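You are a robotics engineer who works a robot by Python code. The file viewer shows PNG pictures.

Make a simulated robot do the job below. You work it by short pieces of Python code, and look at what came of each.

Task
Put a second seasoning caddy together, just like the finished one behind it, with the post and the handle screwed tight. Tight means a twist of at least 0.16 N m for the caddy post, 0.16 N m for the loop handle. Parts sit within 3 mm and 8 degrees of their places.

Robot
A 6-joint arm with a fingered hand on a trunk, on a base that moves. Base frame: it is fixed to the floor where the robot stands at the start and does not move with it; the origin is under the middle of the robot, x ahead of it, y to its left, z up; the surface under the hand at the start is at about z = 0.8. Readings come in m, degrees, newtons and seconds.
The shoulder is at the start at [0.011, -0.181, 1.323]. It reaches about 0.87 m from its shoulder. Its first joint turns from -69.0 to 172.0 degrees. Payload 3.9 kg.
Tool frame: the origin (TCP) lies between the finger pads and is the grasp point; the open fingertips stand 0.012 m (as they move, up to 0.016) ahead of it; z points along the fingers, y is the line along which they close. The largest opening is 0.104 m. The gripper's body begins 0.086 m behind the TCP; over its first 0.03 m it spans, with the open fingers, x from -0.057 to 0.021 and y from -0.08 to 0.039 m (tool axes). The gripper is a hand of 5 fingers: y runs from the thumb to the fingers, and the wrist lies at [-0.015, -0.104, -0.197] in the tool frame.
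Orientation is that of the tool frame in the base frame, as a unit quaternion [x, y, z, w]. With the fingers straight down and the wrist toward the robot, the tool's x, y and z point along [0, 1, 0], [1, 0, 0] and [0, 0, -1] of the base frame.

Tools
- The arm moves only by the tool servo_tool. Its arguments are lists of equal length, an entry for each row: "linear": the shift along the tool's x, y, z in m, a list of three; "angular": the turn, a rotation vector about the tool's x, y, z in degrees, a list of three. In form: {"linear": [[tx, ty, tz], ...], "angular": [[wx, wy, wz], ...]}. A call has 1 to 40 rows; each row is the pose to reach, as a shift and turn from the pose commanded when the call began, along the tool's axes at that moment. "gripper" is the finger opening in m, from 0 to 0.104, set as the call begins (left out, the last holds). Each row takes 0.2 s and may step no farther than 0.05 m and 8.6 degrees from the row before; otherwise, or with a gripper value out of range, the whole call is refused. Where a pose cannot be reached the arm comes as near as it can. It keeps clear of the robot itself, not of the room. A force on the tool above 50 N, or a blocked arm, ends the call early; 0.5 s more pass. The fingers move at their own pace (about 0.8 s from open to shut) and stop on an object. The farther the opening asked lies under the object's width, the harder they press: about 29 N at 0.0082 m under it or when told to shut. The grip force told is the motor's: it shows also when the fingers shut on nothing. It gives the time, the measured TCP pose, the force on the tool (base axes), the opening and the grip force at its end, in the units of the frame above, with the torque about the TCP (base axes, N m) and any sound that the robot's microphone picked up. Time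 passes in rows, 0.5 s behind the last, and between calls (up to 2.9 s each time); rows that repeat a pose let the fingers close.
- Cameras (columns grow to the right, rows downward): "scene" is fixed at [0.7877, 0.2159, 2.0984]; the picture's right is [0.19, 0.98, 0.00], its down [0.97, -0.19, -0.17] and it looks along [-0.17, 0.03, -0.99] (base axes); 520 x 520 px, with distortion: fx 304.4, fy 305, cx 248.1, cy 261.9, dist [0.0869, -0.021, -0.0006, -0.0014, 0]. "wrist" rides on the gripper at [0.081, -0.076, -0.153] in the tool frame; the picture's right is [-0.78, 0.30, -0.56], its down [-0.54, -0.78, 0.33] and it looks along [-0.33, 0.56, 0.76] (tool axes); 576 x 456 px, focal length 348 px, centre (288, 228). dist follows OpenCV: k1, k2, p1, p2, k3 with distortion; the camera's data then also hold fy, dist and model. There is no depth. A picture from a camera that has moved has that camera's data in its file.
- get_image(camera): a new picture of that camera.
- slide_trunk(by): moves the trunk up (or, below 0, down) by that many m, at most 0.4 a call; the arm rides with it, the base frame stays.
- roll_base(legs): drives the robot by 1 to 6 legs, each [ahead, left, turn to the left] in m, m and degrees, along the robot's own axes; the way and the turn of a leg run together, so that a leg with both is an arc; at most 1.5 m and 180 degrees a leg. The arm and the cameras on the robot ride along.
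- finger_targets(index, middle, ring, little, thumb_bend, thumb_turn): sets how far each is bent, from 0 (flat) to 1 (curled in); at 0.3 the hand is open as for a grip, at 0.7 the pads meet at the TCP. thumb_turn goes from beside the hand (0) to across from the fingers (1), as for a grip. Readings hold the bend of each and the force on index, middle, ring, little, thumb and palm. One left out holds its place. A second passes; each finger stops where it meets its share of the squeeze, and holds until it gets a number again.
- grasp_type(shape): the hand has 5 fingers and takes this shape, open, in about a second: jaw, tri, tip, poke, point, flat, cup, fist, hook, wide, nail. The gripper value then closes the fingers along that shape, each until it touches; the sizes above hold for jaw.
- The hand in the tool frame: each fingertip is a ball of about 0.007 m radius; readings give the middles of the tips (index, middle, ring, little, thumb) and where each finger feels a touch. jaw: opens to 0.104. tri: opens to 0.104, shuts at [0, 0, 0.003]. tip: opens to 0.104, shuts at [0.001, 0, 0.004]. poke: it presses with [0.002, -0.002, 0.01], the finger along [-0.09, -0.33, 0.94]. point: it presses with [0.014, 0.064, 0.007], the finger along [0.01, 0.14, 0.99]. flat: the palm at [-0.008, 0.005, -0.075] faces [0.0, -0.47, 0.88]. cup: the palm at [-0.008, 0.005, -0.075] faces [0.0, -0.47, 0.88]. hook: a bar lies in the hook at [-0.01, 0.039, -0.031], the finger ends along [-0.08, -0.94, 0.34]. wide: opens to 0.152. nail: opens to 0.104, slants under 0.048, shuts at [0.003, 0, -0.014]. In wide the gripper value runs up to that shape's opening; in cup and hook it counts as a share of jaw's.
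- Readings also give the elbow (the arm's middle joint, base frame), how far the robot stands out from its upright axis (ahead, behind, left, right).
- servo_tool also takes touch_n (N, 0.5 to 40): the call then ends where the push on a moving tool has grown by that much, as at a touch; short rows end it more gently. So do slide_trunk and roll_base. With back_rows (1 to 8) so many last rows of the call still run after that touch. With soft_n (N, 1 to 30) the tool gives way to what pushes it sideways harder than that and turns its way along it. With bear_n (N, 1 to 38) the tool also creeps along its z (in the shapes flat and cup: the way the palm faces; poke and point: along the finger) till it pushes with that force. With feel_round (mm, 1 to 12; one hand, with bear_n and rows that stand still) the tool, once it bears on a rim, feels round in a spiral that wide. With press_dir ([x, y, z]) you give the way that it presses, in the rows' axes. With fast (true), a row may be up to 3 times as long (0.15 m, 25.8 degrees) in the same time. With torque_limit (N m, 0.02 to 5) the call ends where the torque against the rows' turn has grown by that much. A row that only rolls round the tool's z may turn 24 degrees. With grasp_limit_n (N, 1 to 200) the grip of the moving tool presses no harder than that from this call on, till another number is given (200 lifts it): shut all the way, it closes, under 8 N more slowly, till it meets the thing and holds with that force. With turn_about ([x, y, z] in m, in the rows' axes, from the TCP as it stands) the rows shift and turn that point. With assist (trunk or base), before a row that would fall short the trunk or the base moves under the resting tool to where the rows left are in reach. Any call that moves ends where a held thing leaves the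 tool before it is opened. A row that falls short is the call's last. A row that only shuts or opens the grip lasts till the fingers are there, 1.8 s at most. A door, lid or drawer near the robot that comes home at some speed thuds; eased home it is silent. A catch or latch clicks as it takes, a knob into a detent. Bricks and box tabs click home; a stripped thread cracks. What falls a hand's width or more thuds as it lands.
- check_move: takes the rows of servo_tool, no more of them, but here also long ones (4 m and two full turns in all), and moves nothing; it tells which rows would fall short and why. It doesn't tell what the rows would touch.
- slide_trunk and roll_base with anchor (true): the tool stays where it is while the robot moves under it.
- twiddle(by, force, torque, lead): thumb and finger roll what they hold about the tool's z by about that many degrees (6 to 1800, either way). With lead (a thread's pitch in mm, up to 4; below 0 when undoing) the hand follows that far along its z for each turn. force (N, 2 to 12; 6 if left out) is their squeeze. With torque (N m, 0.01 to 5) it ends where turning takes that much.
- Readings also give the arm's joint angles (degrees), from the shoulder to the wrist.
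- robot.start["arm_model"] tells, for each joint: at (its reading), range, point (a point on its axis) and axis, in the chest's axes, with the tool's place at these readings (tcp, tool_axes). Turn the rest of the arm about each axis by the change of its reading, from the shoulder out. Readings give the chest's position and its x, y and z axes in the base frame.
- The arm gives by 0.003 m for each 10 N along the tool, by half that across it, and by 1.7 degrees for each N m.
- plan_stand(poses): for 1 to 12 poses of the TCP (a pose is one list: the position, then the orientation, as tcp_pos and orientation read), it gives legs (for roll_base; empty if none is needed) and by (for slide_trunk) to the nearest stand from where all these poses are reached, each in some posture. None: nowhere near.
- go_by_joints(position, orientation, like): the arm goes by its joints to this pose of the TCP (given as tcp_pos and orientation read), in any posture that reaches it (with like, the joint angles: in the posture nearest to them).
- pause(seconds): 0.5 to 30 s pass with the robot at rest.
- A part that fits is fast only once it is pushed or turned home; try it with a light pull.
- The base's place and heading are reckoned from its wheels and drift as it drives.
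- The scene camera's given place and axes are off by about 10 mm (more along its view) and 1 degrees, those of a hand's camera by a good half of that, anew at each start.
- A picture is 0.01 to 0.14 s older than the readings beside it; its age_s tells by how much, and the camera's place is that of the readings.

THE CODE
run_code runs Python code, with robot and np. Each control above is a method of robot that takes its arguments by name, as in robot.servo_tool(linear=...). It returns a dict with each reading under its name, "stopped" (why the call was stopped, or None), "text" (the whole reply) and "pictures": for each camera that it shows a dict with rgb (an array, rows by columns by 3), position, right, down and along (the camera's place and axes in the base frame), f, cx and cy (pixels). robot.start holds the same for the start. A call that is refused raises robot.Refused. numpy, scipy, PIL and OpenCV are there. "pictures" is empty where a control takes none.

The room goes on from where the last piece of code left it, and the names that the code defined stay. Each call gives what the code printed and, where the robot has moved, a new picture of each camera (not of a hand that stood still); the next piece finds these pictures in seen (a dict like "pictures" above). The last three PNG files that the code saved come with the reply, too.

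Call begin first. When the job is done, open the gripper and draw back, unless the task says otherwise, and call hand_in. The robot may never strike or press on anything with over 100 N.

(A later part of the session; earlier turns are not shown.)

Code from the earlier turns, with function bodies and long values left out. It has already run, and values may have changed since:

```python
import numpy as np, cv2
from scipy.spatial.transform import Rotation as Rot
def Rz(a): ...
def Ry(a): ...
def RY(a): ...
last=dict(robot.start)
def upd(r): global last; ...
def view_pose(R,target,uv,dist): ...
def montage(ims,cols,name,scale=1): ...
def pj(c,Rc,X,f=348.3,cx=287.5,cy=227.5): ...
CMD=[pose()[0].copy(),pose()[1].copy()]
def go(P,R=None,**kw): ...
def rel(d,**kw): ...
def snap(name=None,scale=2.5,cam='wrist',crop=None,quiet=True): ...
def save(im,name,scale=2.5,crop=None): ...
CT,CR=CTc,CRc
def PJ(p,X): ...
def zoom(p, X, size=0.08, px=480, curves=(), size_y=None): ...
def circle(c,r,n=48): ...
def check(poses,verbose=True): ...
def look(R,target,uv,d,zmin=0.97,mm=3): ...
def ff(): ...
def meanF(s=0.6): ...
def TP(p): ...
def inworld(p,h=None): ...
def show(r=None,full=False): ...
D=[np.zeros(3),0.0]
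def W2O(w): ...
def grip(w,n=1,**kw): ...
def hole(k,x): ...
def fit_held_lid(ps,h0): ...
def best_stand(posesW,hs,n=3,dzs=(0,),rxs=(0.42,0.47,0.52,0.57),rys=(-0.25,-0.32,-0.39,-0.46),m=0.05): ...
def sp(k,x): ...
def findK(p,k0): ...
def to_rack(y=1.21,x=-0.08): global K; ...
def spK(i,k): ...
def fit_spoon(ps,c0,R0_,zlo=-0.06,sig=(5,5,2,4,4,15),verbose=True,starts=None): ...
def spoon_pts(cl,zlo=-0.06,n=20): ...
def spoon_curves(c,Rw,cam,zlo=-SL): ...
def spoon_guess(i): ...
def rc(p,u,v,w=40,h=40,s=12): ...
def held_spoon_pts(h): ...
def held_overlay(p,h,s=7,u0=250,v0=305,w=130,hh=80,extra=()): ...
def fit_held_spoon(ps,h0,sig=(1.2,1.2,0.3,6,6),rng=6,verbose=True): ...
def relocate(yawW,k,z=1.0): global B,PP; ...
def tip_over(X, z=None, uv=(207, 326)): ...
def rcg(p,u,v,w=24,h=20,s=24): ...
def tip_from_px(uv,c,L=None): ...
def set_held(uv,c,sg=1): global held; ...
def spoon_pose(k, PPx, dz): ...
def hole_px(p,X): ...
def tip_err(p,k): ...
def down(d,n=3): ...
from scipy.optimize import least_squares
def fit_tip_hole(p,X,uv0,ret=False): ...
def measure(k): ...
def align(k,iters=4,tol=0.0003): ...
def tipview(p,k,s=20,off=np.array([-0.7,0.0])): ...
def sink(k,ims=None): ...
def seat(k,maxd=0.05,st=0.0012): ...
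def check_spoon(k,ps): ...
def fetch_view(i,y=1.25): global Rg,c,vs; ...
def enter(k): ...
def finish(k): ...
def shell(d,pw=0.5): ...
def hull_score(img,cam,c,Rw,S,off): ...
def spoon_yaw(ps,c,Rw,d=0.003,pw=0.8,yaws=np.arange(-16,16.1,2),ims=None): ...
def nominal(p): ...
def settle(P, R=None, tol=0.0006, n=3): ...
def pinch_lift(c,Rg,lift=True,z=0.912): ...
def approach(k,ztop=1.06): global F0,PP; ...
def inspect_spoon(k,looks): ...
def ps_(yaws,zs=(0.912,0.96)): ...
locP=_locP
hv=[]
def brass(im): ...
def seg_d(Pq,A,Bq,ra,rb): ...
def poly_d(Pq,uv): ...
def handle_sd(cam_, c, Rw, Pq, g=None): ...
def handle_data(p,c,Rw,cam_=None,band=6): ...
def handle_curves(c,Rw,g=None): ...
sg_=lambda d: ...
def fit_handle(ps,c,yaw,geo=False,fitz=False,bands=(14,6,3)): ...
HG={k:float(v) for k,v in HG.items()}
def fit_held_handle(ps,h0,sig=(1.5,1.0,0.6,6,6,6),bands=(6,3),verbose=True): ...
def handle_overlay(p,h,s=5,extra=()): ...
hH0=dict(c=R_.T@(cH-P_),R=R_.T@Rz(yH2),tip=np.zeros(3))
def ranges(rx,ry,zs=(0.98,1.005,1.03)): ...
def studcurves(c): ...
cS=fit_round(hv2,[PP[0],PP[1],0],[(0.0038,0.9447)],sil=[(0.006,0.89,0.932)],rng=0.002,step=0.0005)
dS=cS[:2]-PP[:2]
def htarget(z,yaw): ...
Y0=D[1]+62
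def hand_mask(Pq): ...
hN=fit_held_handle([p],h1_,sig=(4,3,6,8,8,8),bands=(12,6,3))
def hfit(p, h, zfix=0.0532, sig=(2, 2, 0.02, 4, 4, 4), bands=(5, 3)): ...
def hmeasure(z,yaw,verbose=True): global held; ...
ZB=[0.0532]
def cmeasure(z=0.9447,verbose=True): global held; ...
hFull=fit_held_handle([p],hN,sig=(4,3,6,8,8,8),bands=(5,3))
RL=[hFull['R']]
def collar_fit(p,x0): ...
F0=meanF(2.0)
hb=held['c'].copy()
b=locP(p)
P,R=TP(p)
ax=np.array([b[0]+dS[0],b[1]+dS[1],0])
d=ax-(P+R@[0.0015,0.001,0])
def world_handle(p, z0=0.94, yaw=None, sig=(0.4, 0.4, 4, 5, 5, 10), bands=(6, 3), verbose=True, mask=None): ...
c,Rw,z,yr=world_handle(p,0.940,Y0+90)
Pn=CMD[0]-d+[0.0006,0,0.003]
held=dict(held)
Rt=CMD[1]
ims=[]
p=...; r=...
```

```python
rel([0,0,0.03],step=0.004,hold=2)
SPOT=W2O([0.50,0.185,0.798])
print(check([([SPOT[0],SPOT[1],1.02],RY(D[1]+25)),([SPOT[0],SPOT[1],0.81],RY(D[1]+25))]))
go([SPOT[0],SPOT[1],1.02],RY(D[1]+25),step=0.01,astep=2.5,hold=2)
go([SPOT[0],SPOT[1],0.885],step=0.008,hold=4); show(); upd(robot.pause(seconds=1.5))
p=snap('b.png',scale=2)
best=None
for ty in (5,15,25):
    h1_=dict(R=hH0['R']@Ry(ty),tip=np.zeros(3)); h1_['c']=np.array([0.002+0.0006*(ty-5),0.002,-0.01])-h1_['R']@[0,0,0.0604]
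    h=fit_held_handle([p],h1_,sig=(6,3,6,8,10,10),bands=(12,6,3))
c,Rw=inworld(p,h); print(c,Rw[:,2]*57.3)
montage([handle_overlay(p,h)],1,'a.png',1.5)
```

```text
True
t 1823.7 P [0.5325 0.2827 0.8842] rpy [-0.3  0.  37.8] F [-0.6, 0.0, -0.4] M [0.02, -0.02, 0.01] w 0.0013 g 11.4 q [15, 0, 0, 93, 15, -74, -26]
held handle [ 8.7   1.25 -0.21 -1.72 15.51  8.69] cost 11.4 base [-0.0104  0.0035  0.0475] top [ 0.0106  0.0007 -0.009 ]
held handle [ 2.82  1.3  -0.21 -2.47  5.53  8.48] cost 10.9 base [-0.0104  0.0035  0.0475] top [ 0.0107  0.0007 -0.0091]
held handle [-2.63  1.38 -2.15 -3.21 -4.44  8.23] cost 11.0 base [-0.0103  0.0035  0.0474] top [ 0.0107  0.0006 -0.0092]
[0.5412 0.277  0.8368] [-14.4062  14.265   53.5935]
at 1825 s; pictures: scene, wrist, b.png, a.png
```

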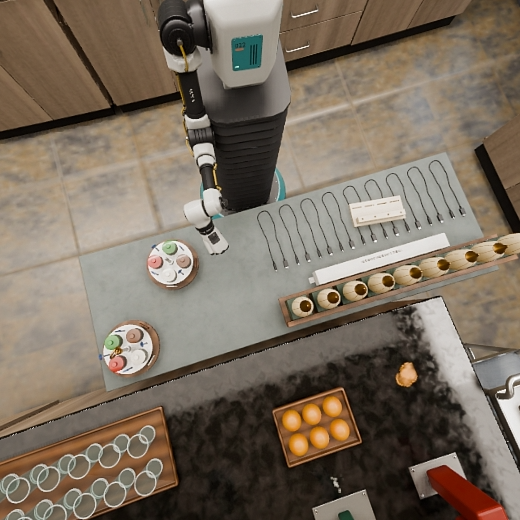

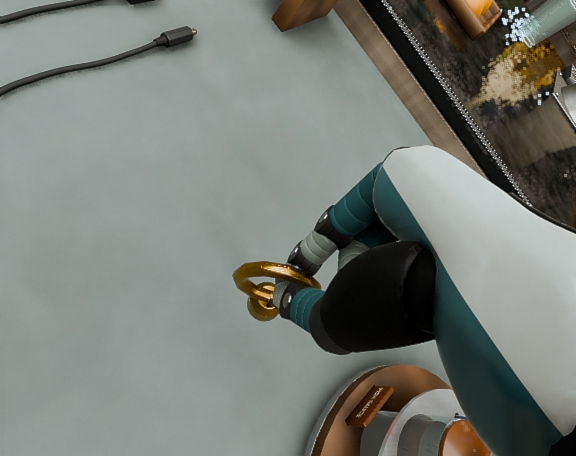

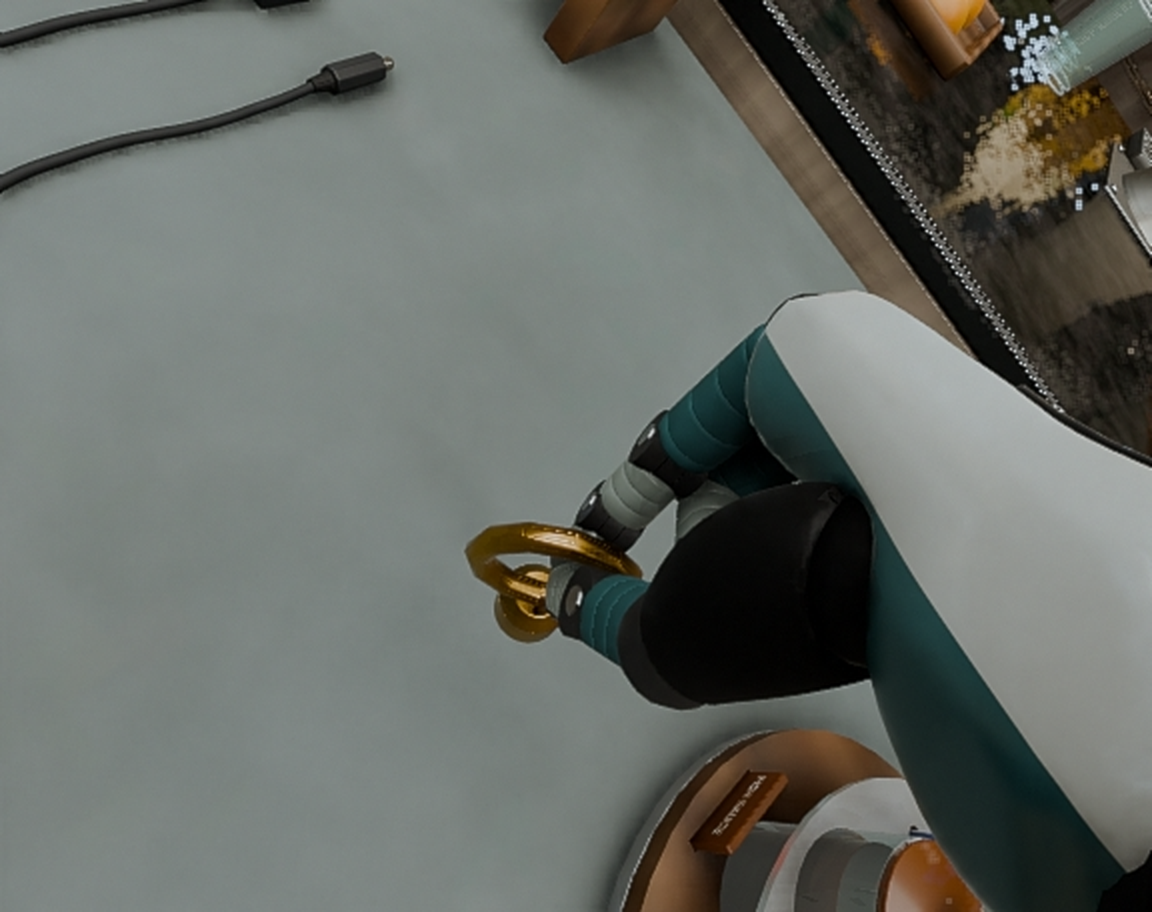

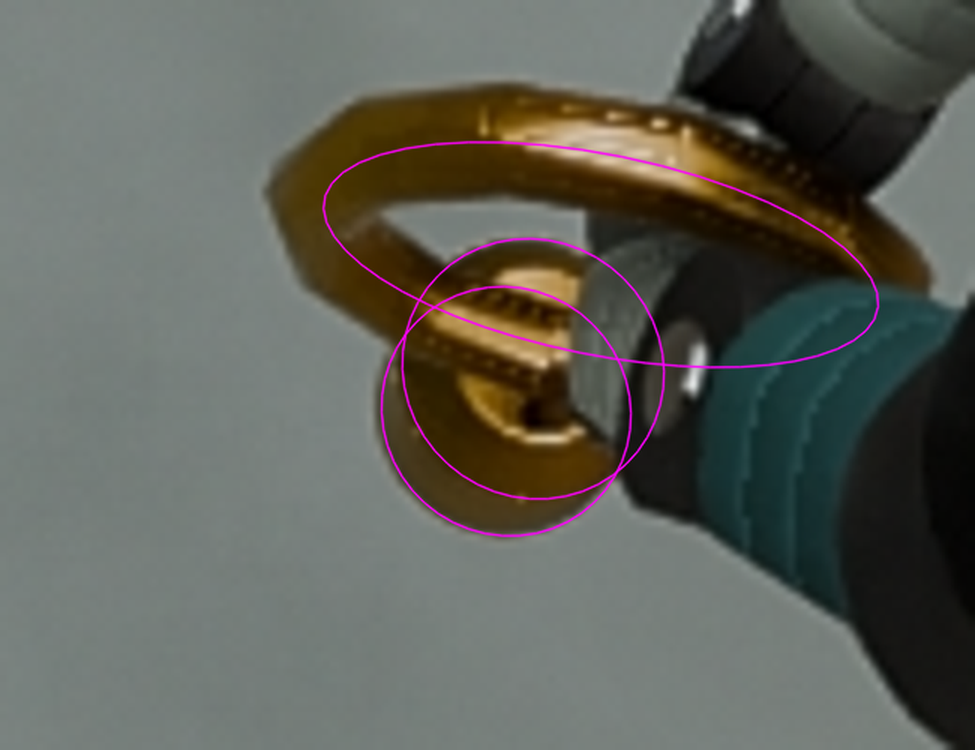

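```python
go([CMD[0][0],CMD[0][1],0.860],step=0.004,hold=3,touch_n=2); settle(CMD[0].copy()); F0=meanF(2.0); print(F0)
hprev=h; ims=[]
for j in range(14):
    F=down(0.001,n=5); p=snap(); hh=fit_held_handle([p],hprev,sig=(6,3,6,8,10,10),bands=(4,),verbose=False); print(round(TP(p)[0][2],4),F.round(2),(hh['c']*1e3).round(1))
    if F[2]>0.45 and np.linalg.norm(hh['c']-h['c'])>0.001: break
    if F[2]>1.3: break
montage([handle_overlay(p,hh)],1,'a.png',1.2)
```

```text
[ 0.02  0.11 -0.63]
0.8592 [-0.21 -0.24 -0.19] [-9.3  2.7 45.7]
0.8585 [-0.08 -0.13 -0.29] [-9.4  2.8 46. ]
0.8571 [ 0.08 -0.24 -0.1 ] [-9.5  2.7 45.7]
0.8566 [-0.38 -0.05  0.09] [-9.1  2.5 45.5]
0.8551 [ 0.16 -0.18 -0.27] [-9.1  2.6 45.6]
0.8537 [-0.07 -0.06 -0.08] [-9.   2.7 45.5]
0.8523 [ 0.04  0.05 -0.24] [-8.9  2.5 45.2]
0.8523 [-0.17 -0.12 -0.47] [-8.9  2.5 45.1]
0.8506 [ 0.25  0.2  -0.25] [-8.9  2.5 45.1]
0.8491 [ 0.    0.06 -0.29] [-8.8  2.5 45. ]
0.8493 [-0.04 -0.21 -0.29] [-8.7  2.2 44.7]
0.8477 [-0.19  0.34  0.64] [-8.9  2.1 43.1]
at 1846 s; pictures: scene, wrist, a.png
```

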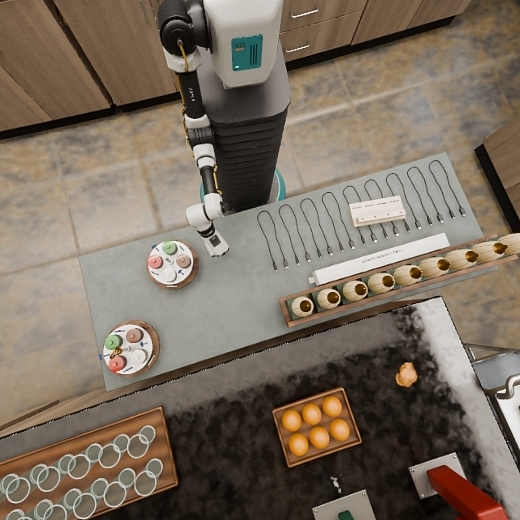

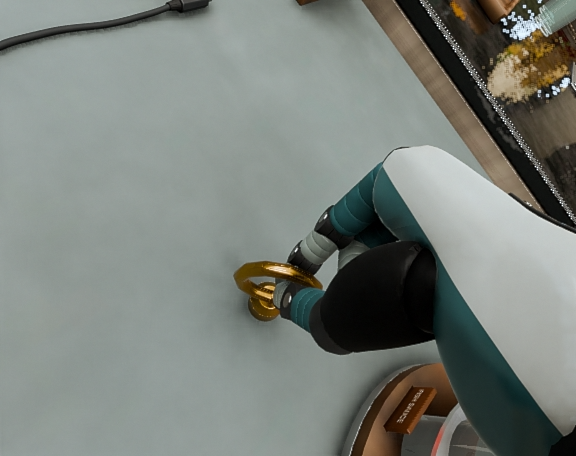

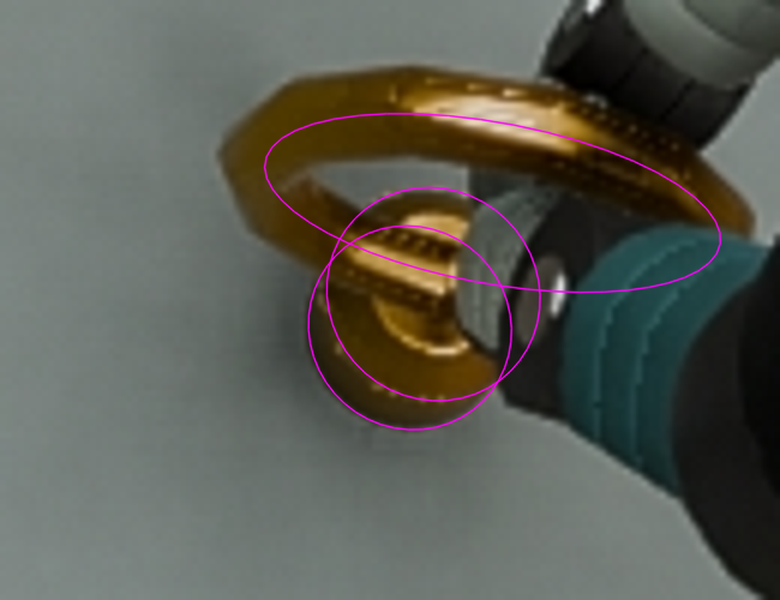

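```python
ims=[]
for v in ([-0.004,0,0.0015],[-0.004,0.001,0.0015],[-0.003,0.001,0.002]):
    r=go(CMD[0]+CMD[1]@v,step=0.001,hold=5,alpha=0,chk=False,touch_n=2); p=snap()
    hh=fit_held_handle([p],hh,sig=(8,4,6,8,12,10),bands=(12,6,3),verbose=False); c,Rw=inworld(p,hh)
    print((np.array(r.get('mean force',r['contact_force']))-F0).round(2),(hh['c']*1e3).round(1),c,(Rw[:,2]*57.3).round(1)); ims.append(handle_overlay(p,hh,s=4))
montage(ims,3,'a.png')
```

```text
[ 0.29 -0.38  0.62] [-3.8  1.3 41.8] [0.5382 0.2778 0.8042] [-3.5  2.4 57.1]
[-0.5   0.2   0.51] [ 0.2  0.5 41.7] [0.5387 0.2773 0.8042] [-1.   0.1 57.3]
  >> ['stopped in row 4: the held thing left the tool']
  [sync] dev 0.0026 0.2
[-0.02 -0.31  1.23] [ 1.2  0.5 42.3] [0.5399 0.2769 0.8024] [-1.1  0.3 57.3]
at 1851 s; pictures: scene, wrist, a.png
```

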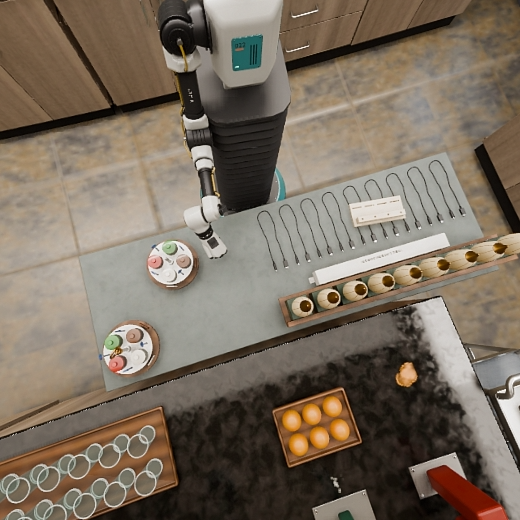

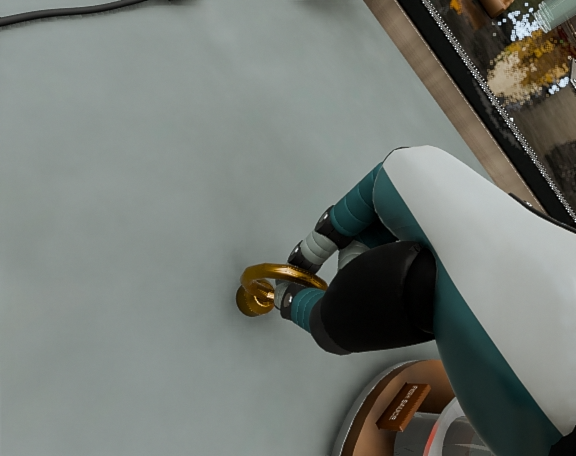

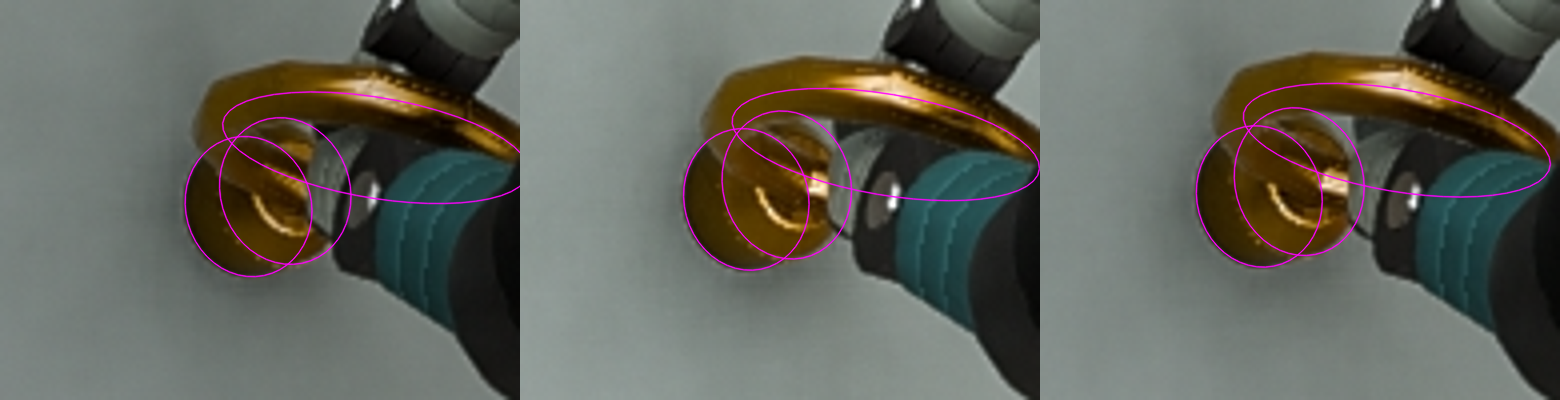

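```python
grip(0.012,n=3); grip(0.04,n=4); print(meanF(),last['finger forces']); hv3=[snap()]
rel([0,0,0.05],step=0.006,touch_n=2.5); assert not last['stopped']
cH=np.array([0.5395,0.277,0.798]); upd(robot.pause(seconds=0.5)); hv3.append(snap())
go([CMD[0][0],CMD[0][1],0.98])
for yaw,uv,dd in [(25,(260,110),0.27),(55,(240,130),0.27),(0,(200,200),0.27),(-30,(200,230),0.26),(70,(180,250),0.25)]:
    Rl=RY(D[1]+yaw); dd2=dd; Pv=view_pose(Rl,cH+[0,0,0.03],uv,dd2)
    while Pv[2]<0.975: dd2+=0.005; Pv=view_pose(Rl,cH+[0,0,0.03],uv,dd2)
    rp=Rz(-last['robot x, y, heading'][2])@(Pv-np.r_[last['robot x, y, heading'][:2],0])
    if rp[0]<0.43: print('skip',rp); continue
    q=look(Rl,cH+[0,0,0.03],uv,dd2,0.975)
    if q: hv3.append(q)
montage([zoom(q,cH+[0,0,0.03],0.09,400) for q in hv3],3,'a.png')
```

```text
[0.09 0.06 0.26] [0.0, 0.1, 0.0, 0.0, 0.0, 0.1]
skip [ 0.3045 -0.3406  0.9751]
skip [ 0.4155 -0.2404  0.9752]
CHECK would fall short: row 8, 9 (row 8: the arm would meet the robot's body; short by 0.026 m and 11.0 degrees; no clear posture reaches the last pose from here; it does with the base 0.0 m ahead and 0.1 to the left; it does with the tool turned by [-14.0, 4.0, 0.0] degrees about the base axes; with assist the robot looks for a place from which the rows are in reach)
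skip [0.4556 0.2676 0.977 ]
at 1865 s; pictures: scene, wrist, a.png
```

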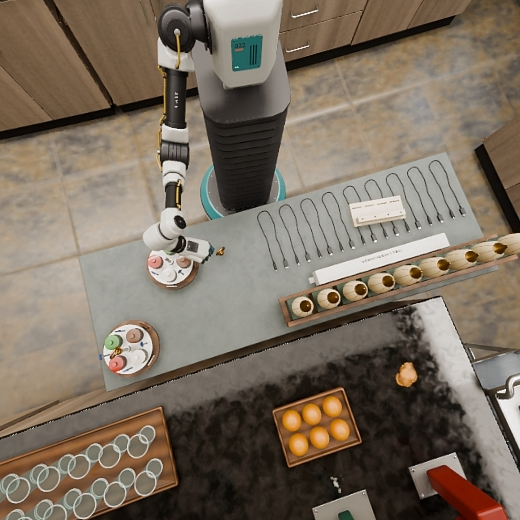

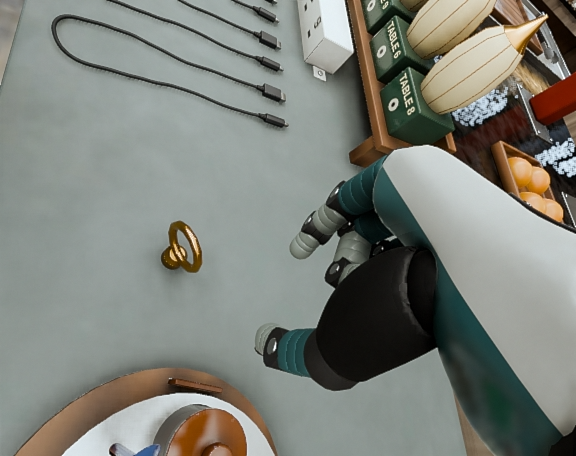

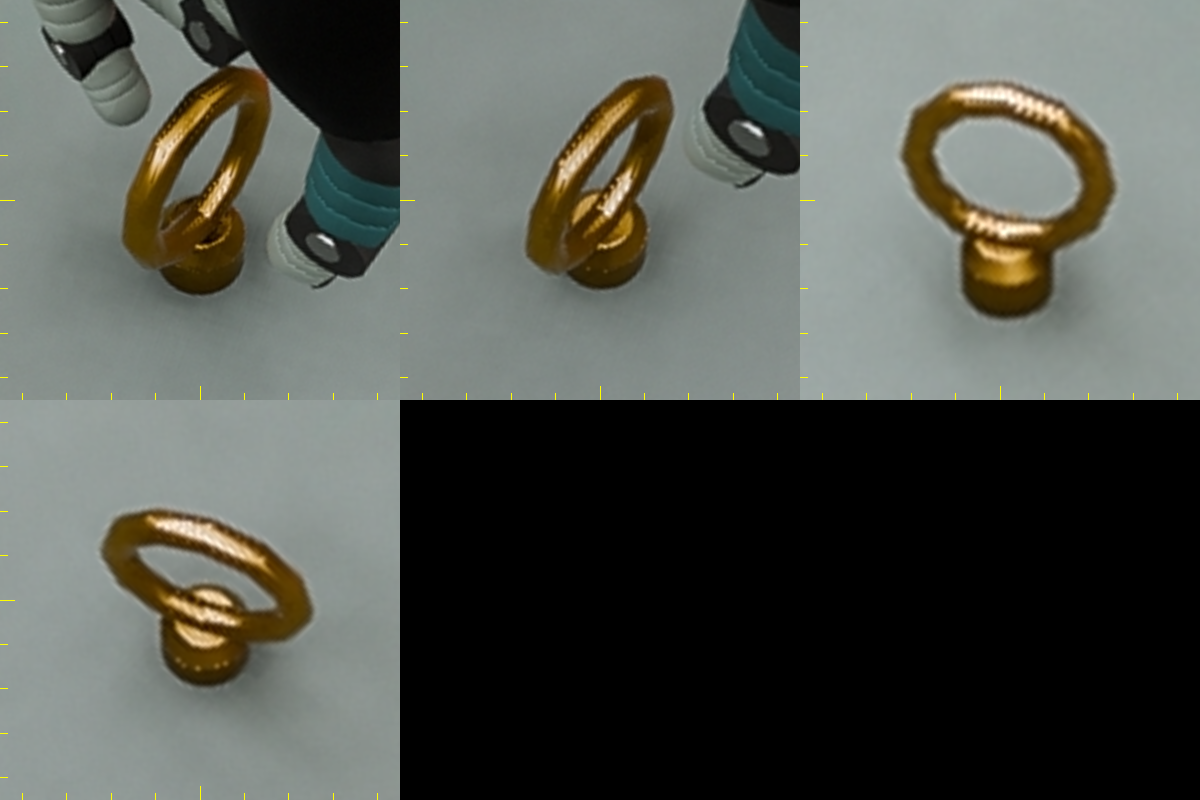

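```python
def handle_sd(cam_,c,Rw,Pq,g=None):
    g=g or HG; cc,Rc=cam_; a=np.linspace(0,2*np.pi,13); X=c+np.stack([g['R']*np.sin(a),0*a,g['zc']+g['R']*np.cos(a)],1)@Rw.T
    uv=pj(cc,Rc,X); Y=(X-cc)@Rc; rr=g['r']*348.3/Y[:,2]*np.sqrt(np.linalg.norm(Y,axis=1)/Y[:,2])
    d=seg_d(Pq,uv[:-1],uv[1:],rr[:-1],rr[1:])
    C=np.vstack([circle([0,0,0],g['rc'],33)[:-1],circle([0,0,g['hc']],g['rc'],33)[:-1],circle([0,0,g['hn']],g['rn'],17)[:-1]]); return np.minimum(d,poly_d(Pq,pj(cc,Rc,c+C@Rw.T)))
HG.update(R=0.021,hc=0.012,hn=0.017,rn=0.007)
c3,y3,g3=fit_handle(hv3[1:],cH,D[1]+25+98,bands=(14,6))
c3,y3,g3=fit_handle(hv3[1:],c3,y3,geo=True,fitz=True,bands=(4,3,3)); print('ring centre z',c3[2]+g3['zc'])
c4,y4,g4=fit_handle(hv,[0.6747,-0.2344,0.798],106.1,geo=True,fitz=True,bands=(4,3,3)); print('ring centre z',c4[2]+g4['zc'])
montage([zoom(q,c3+[0,0,0.03],0.08,500,curves=handle_curves(c3,Rz(y3),g3)) for q in hv3],2,'a.png')
```

```text
handle [0.541  0.2764 0.798 ] 136.3 {'R': 21.0, 'r': 3.7, 'zc': 39.4, 'rc': 10.9, 'hc': 12.0, 'rn': 7.0, 'hn': 17.0} 99.9
handle [0.5408 0.2764 0.7994] 136.2 {'R': np.float64(20.9), 'r': np.float64(3.6), 'zc': np.float64(38.1), 'rc': np.float64(10.8), 'hc': np.float64(12.5), 'rn': 7.0, 'hn': 17.0} 53.5
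ring centre z 0.8375190682194689
handle [ 0.6746 -0.2343  0.7999] 106.1 {'R': np.float64(21.0), 'r': np.float64(3.6), 'zc': np.float64(37.6), 'rc': np.float64(10.8), 'hc': np.float64(11.1), 'rn': 7.0, 'hn': 17.0} 67.5
ring centre z 0.8374877467239596
at 1865 s; pictures: a.png
```

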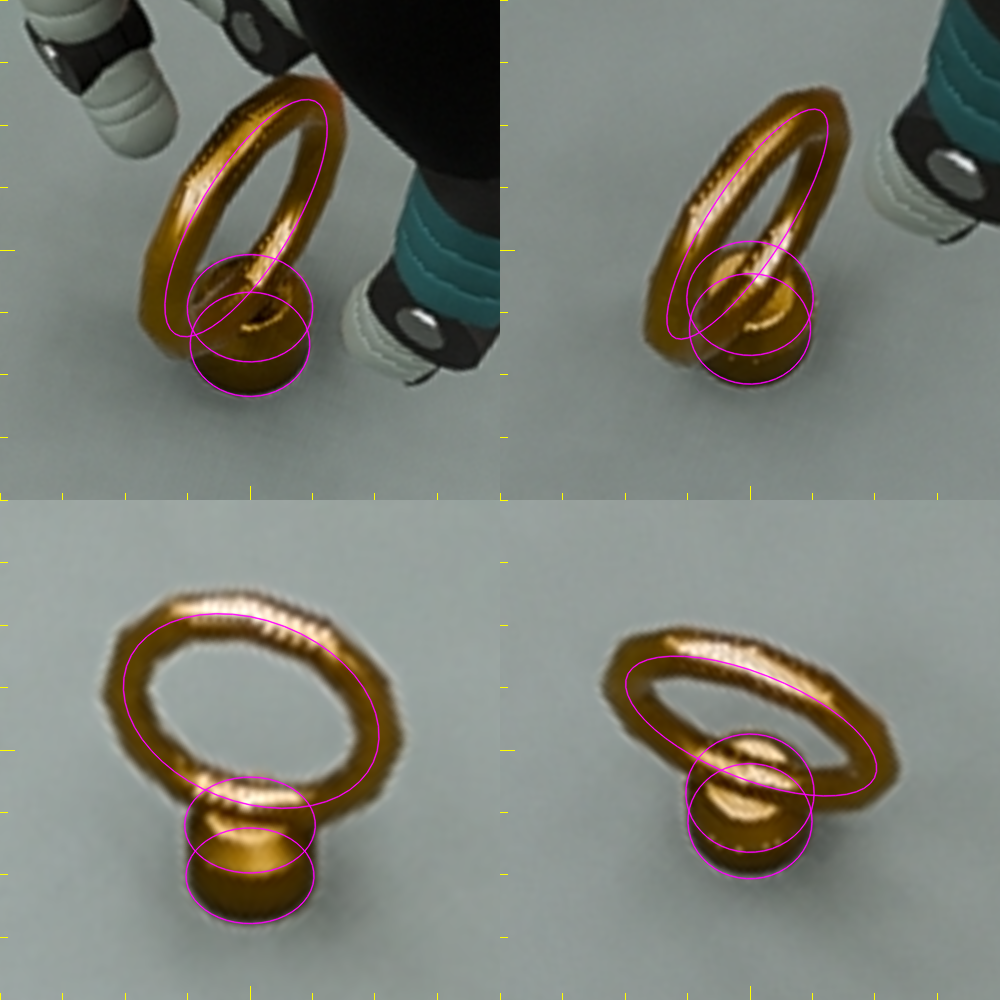

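```python
HG.update(R=0.021,r=0.0036,zc=0.038,rc=0.0108,hc=0.012); ZT=0.7996
cH=np.array([c3[0],c3[1],ZT]); yH=y3
Rg=RY(yH-90); go([cH[0],cH[1],0.98],Rg,hold=1); go([cH[0],cH[1],0.92],hold=2)
upd(robot.grasp_type(shape='tri')); print(last['bend'])
def tips_mean(n=1): return np.array(last['fingertips'])
ims=[]
for w in (0.044,0.034,0.026,0.018):
    grip(w,n=5,grasp_limit_n=10); print(w,last['gripper_width'],last['bend'],(tips_mean()*1e3).round(1).tolist()); ims.append(rc(snap(),330,280,240,200,2))
grip(0.04,n=4); montage(ims,2,'a.png'); show()
```

```text
[0.31, 0.35, 0.95, 0.96, 0.35, 0.98]
0.044 0.0449 [0.53, 0.54, 0.95, 0.96, 0.52, 1.0] [[7.9, 29.1, 3.9], [-9.4, 28.8, 3.1], [-26.0, -7.9, -54.8], [-35.7, -8.0, -61.3], [0.2, -30.8, 2.0]]
0.034 0.0352 [0.57, 0.57, 0.95, 0.96, 0.56, 1.0] [[8.9, 23.6, 3.6], [-9.4, 24.5, 4.4], [-26.0, -7.9, -54.8], [-37.0, -7.7, -61.3], [0.3, -25.4, 2.9]]
0.026 0.0276 [0.6, 0.6, 0.95, 0.96, 0.59, 1.0] [[9.7, 19.2, 3.7], [-8.9, 19.9, 4.4], [-26.0, -7.9, -54.8], [-35.6, -7.9, -62.0], [0.2, -21.4, 2.7]]
0.018 0.02 [0.64, 0.63, 0.95, 0.96, 0.62, 1.0] [[7.9, 16.1, 3.8], [-8.6, 15.3, 3.8], [-25.2, -7.5, -55.7], [-35.6, -7.9, -62.0], [0.3, -16.7, 3.2]]
t 1877.0 P [0.5408 0.2765 0.9193] rpy [ 0.1 -0.2 46.6] F [0.1, 0.3, -0.4] M [0.0, 0.0, -0.01] w 0.0407 g 0.0 q [19, 4, 0, 95, 24, -82, -31]
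at 1877 s; pictures: scene, wrist, a.png
```

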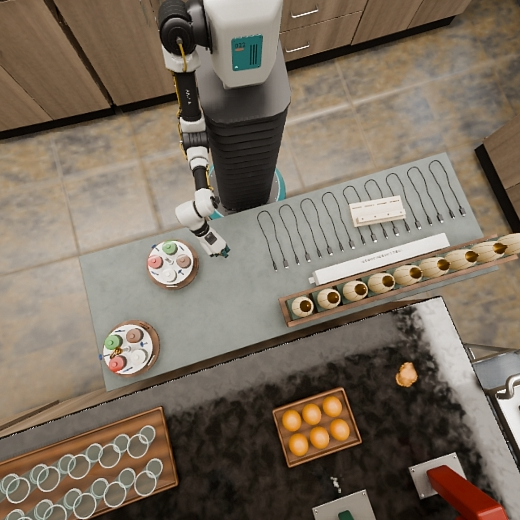

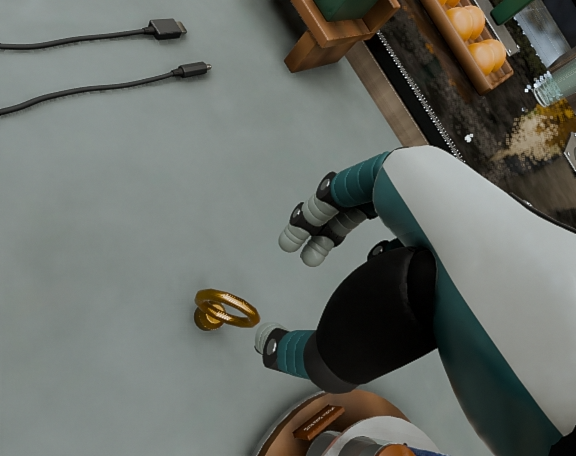

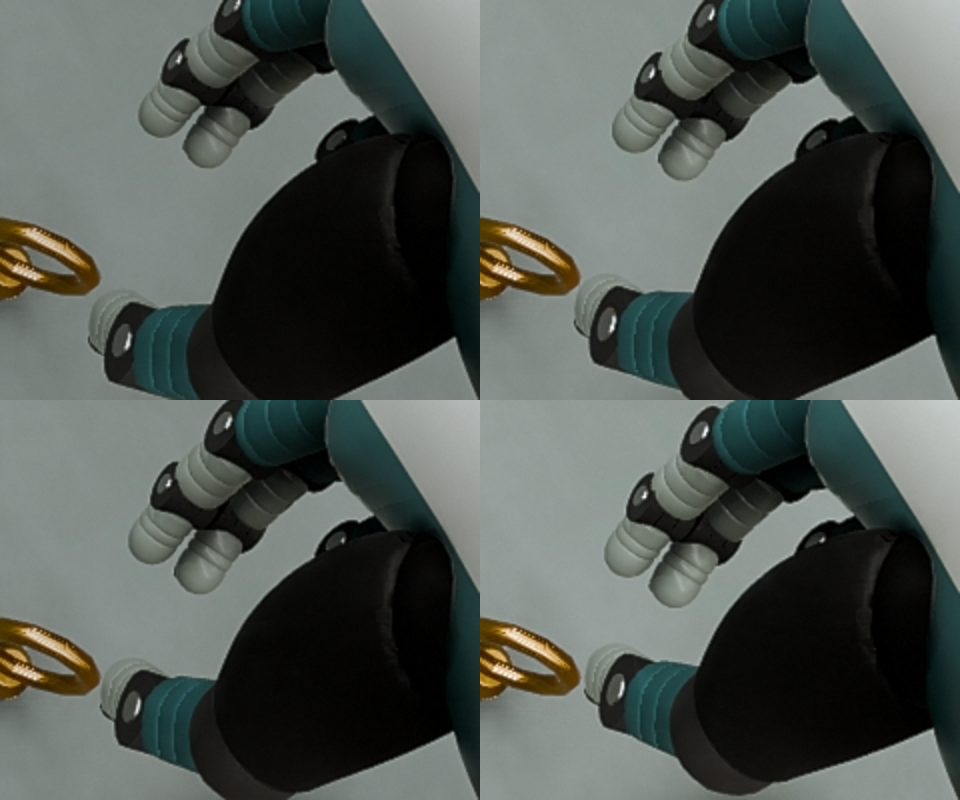

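```python
def hand_mask(Pq):
    u,v=Pq[:,0],Pq[:,1]; return (u>312)|((u>250)&(v>312))
def table_fit(p):
    c=cH.copy(); 
    for band in (6,3):
        cm,Pq,m=handle_data(p,c,Rz(yH),band=band); k=~hand_mask(Pq); Pq,m=Pq[k],m[k]
        r=least_squares(lambda x:np.r_[sg_(handle_sd(cm,c+[x[0]*1e-3,x[1]*1e-3,0],Rz(yH+x[2]),Pq))-m,0.05*x],np.zeros(3),loss='soft_l1',f_scale=0.4); c=c+[r.x[0]*1e-3,r.x[1]*1e-3,0]
    return c,r.x[2],r.cost
ct=np.array([-0.0002,0.0012,0.0]); Pg=cH-Rg@ct; ims=[]
for z in (0.88,0.85,0.835,0.825,0.818):
    go([Pg[0],Pg[1],z],Rg,step=0.004,hold=3,touch_n=1.5); assert not last['stopped']
    p=snap(); c,dy,cst=table_fit(p); P,R=TP(p); print(z,'handle',((c-cH)*1e3).round(1),round(dy,1),round(cst,1),'in tool',(R.T@(c-P)*1e3).round(1),last['mean force'])
    ims.append(rc(p,310,290,180,150,3))
    if np.linalg.norm(c-cH)>0.0025: break
montage(ims,3,'a.png')
```

```text
0.88 handle [0.2 0.4 0. ] 0.3 10.1 in tool [-0.1  1.1 80.6] [-0.17, 0.02, -0.13]
0.85 handle [-0.4  0.4  0. ] 0.1 10.8 in tool [-0.6  2.7 50.6] [-0.22, 0.01, -0.13]
0.835 handle [-0.6 -0.1  0. ] 0.1 11.1 in tool [-0.5  1.5 34.5] [-0.19, 0.38, -0.63]
0.825 handle [1.3 0.6 0. ] -0.0 11.8 in tool [ 0.1  2.8 25.8] [-0.17, 0.29, -0.33]
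  >> ['stopped in row 4: the force on the tool changed by as much as was asked']
  [sync] dev 0.0017 0.1
Traceback (most recent call last):
  File "code211", line 11, in <module>
    go([Pg[0],Pg[1],z],Rg,step=0.004,hold=3,touch_n=1.5); assert not last['stopped']
                                                                 ^^^^^^^^^^^^^^^^^^^
AssertionError
at 1887 s; pictures: scene, wrist
```

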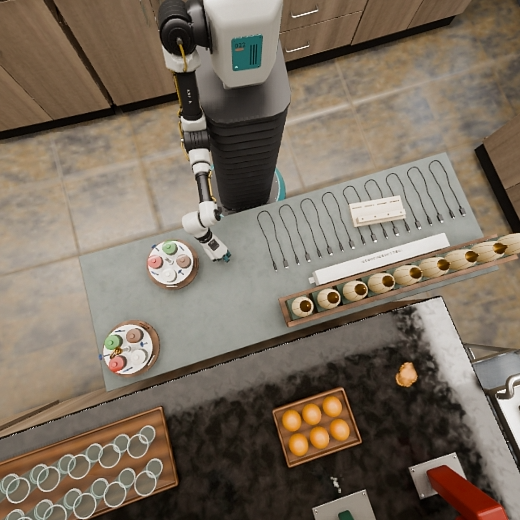

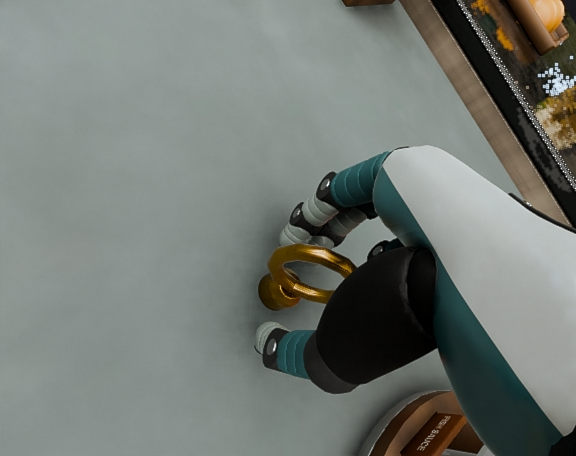

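```python
print(last['text'][:1200]); print(meanF(1.0),last['finger forces'],last.get('touch'))
p=snap(); c,dy,cst=table_fit(p); P,R=TP(p); print('handle',((c-cH)*1e3).round(1),round(dy,1),round(cst,1),'in tool',(R.T@(c-P)*1e3).round(1))
save(rc(p,310,290,180,150,6),'a.png',1)
```

```text
clock: 1886.7
tcp_pos: [0.5388, 0.277, 0.8185]
orientation: [0.373, 0.928, 0.0, -0.001]
contact_force: [0.1, 0.2, 0.3]
mean force: [0.97, -0.4, 1.1]
moment: [0.0, 0.0, 0.01]
gripper_width: 0.0407
grip_force: 0.1
shape: tri
bend: [0.55, 0.55, 0.95, 0.96, 0.54, 1.0]
finger forces: [0.0, 0.0, 0.5, 0.0, 0.0, 0.1]
fingertips: [[0.0084, 0.0261, 0.0031], [-0.009, 0.0278, 0.0039], [-0.0252, -0.0075, -0.0557], [-0.0356, -0.0079, -0.062], [0.0001, -0.0283, 0.0025]]
touch: [-, -, [-0.021, 0.0014, -0.0328], -, -]
joint angles: [17.0, 3.0, 0.0, 78.5, 24.8, -65.4, -38.6]
elbow: [0.1639, 0.1905, 1.0431]
joints allow a turn about the tool's z of: [50.0, -60.0]
trunk travel left (down, up): [-0.452, 0.005]
robot x, y, heading: [-0.0079, 0.3558, 12.0]
stands out: [0.582, 0.317, 0.284, 0.311]
chest position: [-0.0375, 0.3459, 1.3487]
chest axes: [[0.9776, 0.2102, -0.0011], [-0.2102, 0.9776, 0.0021], [0.0015, -0.0018, 1.0]]
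stopped in row 4: the force on the tool changed by as much as was asked; the commanded pose now lies on the row's line, as far along as the tool got
[ 0.32 -0.51  0.65] [0.0, 0.1, 0.8, 0.0, 0.1, 0.0] [None, None, [-0.0206, 0.0036, -0.0329], None, None]
handle [-0.1  0.2  0. ] -0.7 13.4 in tool [-1.   2.3 19.8]
at 1888 s; pictures: scene, wrist, a.png
```

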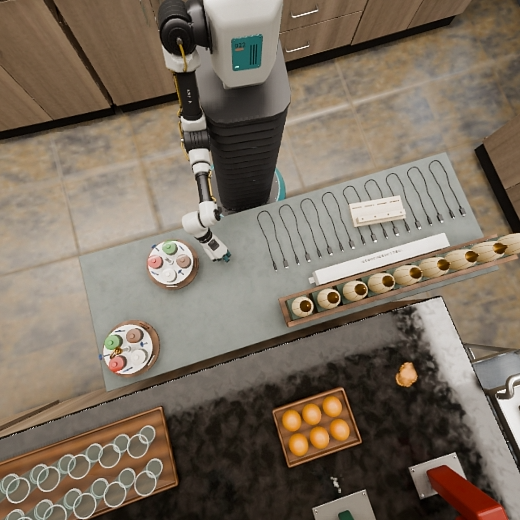

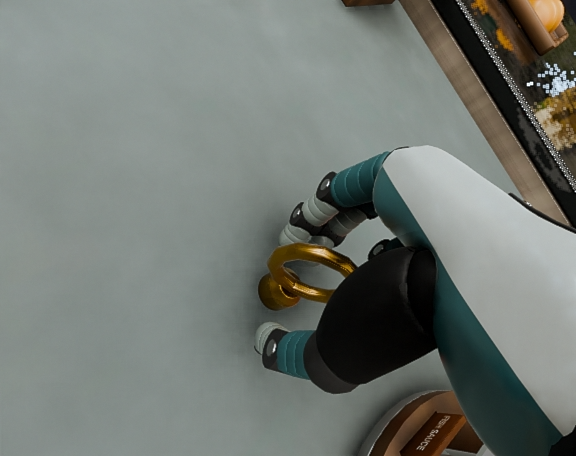

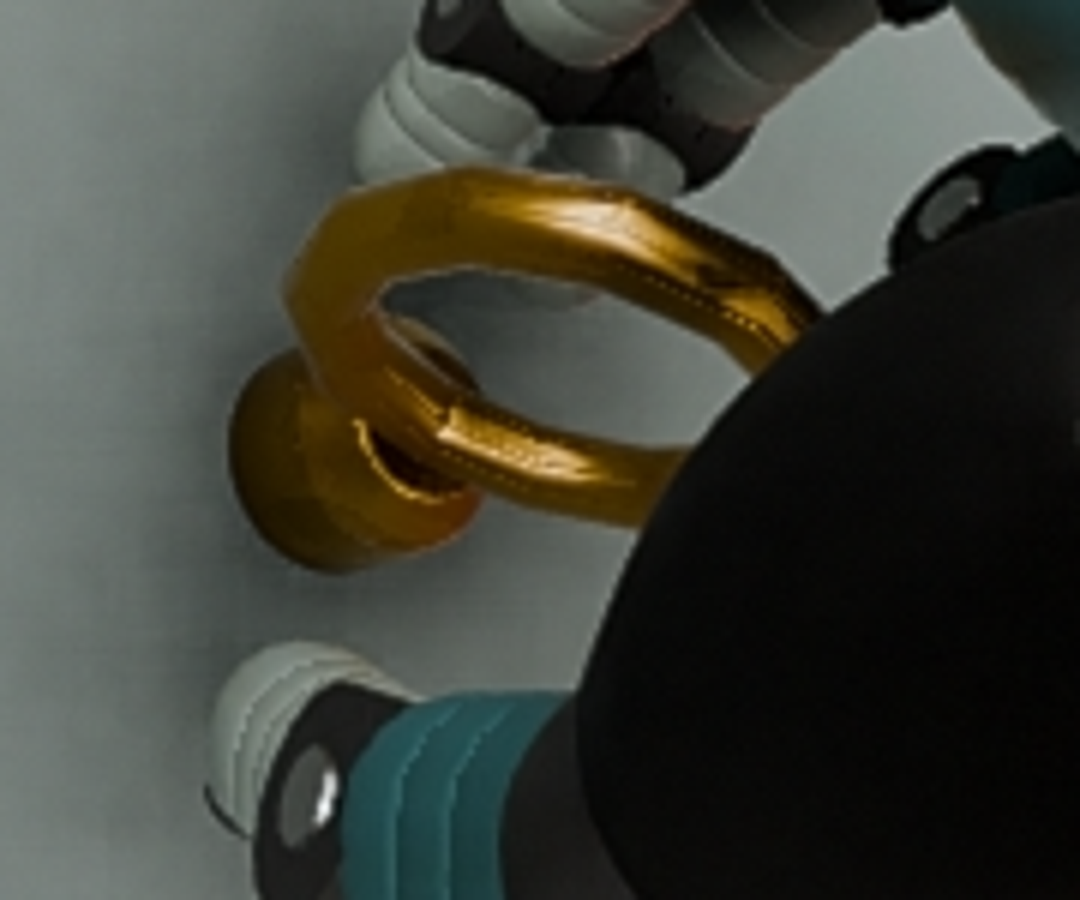

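```python
rel([0,0,0.006],step=0.002); go([CMD[0][0],CMD[0][1],0.91],step=0.008,hold=1)
upd(robot.grasp_type(shape='jaw'))
for w in (0.018,0.04):
    grip(w,n=6,grasp_limit_n=10); print(w,last['gripper_width'],last['bend'],(tips_mean()*1e3).round(1).tolist())
p=snap(); c,dy,cst=table_fit(p); print(c-cH,dy); cH=c
ct=np.array([-0.0018,0.0008,0.0]); Pg=cH-Rg@ct; ims=[]
go([Pg[0],Pg[1],0.88],Rg,step=0.006,hold=2); settle([Pg[0],Pg[1],0.88])
for z in (0.85,0.83,0.82,0.8155):
    go([Pg[0],Pg[1],z],Rg,step=0.003,hold=3,touch_n=1.5)
    p=snap(); c,dy,cst=table_fit(p); P,R=TP(p); print(z,'handle',((c-cH)*1e3).round(1),round(dy,1),round(cst,1),'in tool',(R.T@(c-P)*1e3).round(1),last.get('mean force'),last.get('touch'))
    ims.append(rc(p,310,290,180,150,3))
    if np.linalg.norm(c-cH)>0.0025 or last['stopped']: break
montage(ims,2,'a.png')
```

```text
0.018 0.0181 [0.64, 0.63, 0.63, 0.63, 0.63, 1.0] [[6.2, 15.9, 4.0], [-11.0, 16.0, 3.8], [-27.3, 17.5, 1.1], [-43.2, 17.9, -12.2], [0.5, -17.2, 3.4]]
0.04 0.0396 [0.55, 0.54, 0.55, 0.55, 0.55, 1.0] [[6.2, 27.0, 4.7], [-10.6, 26.6, 4.1], [-27.4, 27.2, 1.3], [-43.4, 28.9, -11.6], [-0.6, -28.3, 2.5]]
[-0.001  -0.0002  0.    ] 0.5409470016008345
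0.85 handle [0.7 0.4 0. ] 0.2 10.6 in tool [-2.1  2.  49.2] [-0.21, 0.17, 0.05] None
0.83 handle [0.7 1.2 0. ] 0.3 12.1 in tool [-1.4  1.9 30.1] [-0.47, -0.21, -0.03] None
0.82 handle [0.5 1.2 0. ] 0.2 11.0 in tool [-1.6  2.5 20.1] [0.04, 0.47, -0.31] None
0.8155 handle [0.3 0.8 0. ] 0.2 10.8 in tool [-1.4  2.8 15.6] [-0.21, 0.18, 0.22] None
at 1908 s; pictures: scene, wrist, a.png
```

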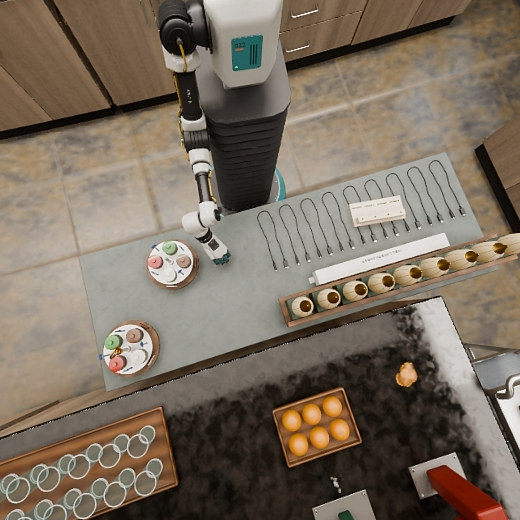

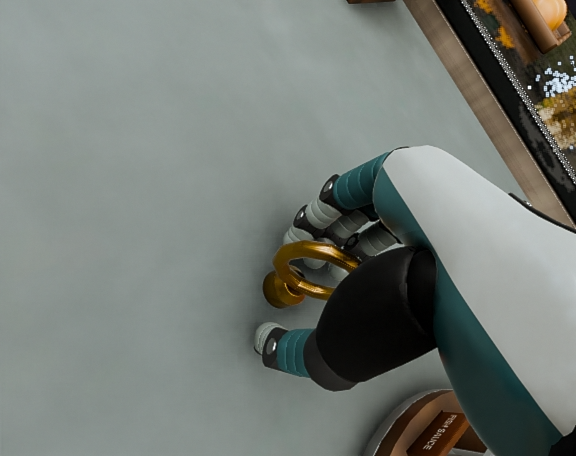

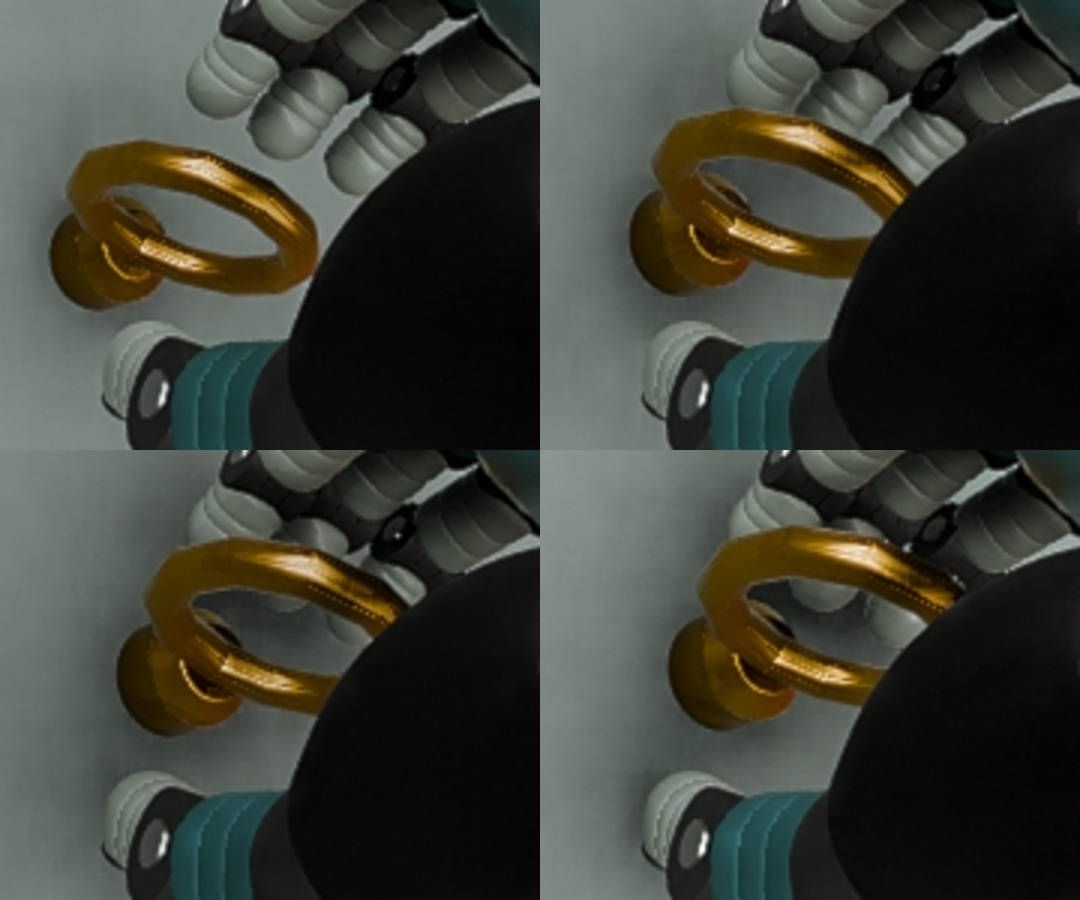

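```python
go(CMD[0]+Rg@[0.0003,0.0016,0],hold=2,alpha=0,chk=False); F0=meanF(1.5)
for j in range(7):
    F=down(0.0008,n=4); P=TP(snap())[0]; print(P,F.round(2),last['finger forces'],last.get('touch'))
    if F[2]>0.7 or max(last['finger forces'])>0.5: break
touch=last.get('touch'); zt=P[2]
rel([0,0,0.0012],hold=3,alpha=0,chk=False); p0=snap(); c,dy,cst=table_fit(p0); P,R=TP(p0); print('in tool',(R.T@(c-P)*1e3).round(1),meanF()-F0,last['finger forces'])
save(rc(p0,310,290,180,150,5),'a.png',1)
```

```text
[0.5383 0.2774 0.8152] [ 0.22  0.15 -0.32] [0.1, 0.1, 0.1, 0.0, 0.0, 0.0] None
[0.538  0.2771 0.814 ] [-0.3   0.17 -0.37] [0.0, 0.1, 0.0, 0.1, 0.0, 0.0] None
[0.5376 0.2781 0.8126] [ 0.07 -0.24 -0.21] [0.0, 0.0, 0.0, 0.0, 0.0, 0.0] None
[0.5391 0.2779 0.8133] [ 0.3  -0.04 -0.14] [0.1, 0.1, 0.1, 0.1, 0.1, 0.0] None
[0.5394 0.2774 0.8123] [0.13 0.07 1.68] [0.0, 1.0, 0.1, 0.0, 1.0, 0.0] [None, [-0.0069, 0.0267, 0.012], None, None, [0.0036, -0.0319, 0.0122]]
in tool [-2.8 -0.3 12.3] [-0.02 -0.32 -0.16] [0.0, 0.0, 0.0, 0.1, 0.0, 0.1]
at 1917 s; pictures: scene, wrist, a.png
```

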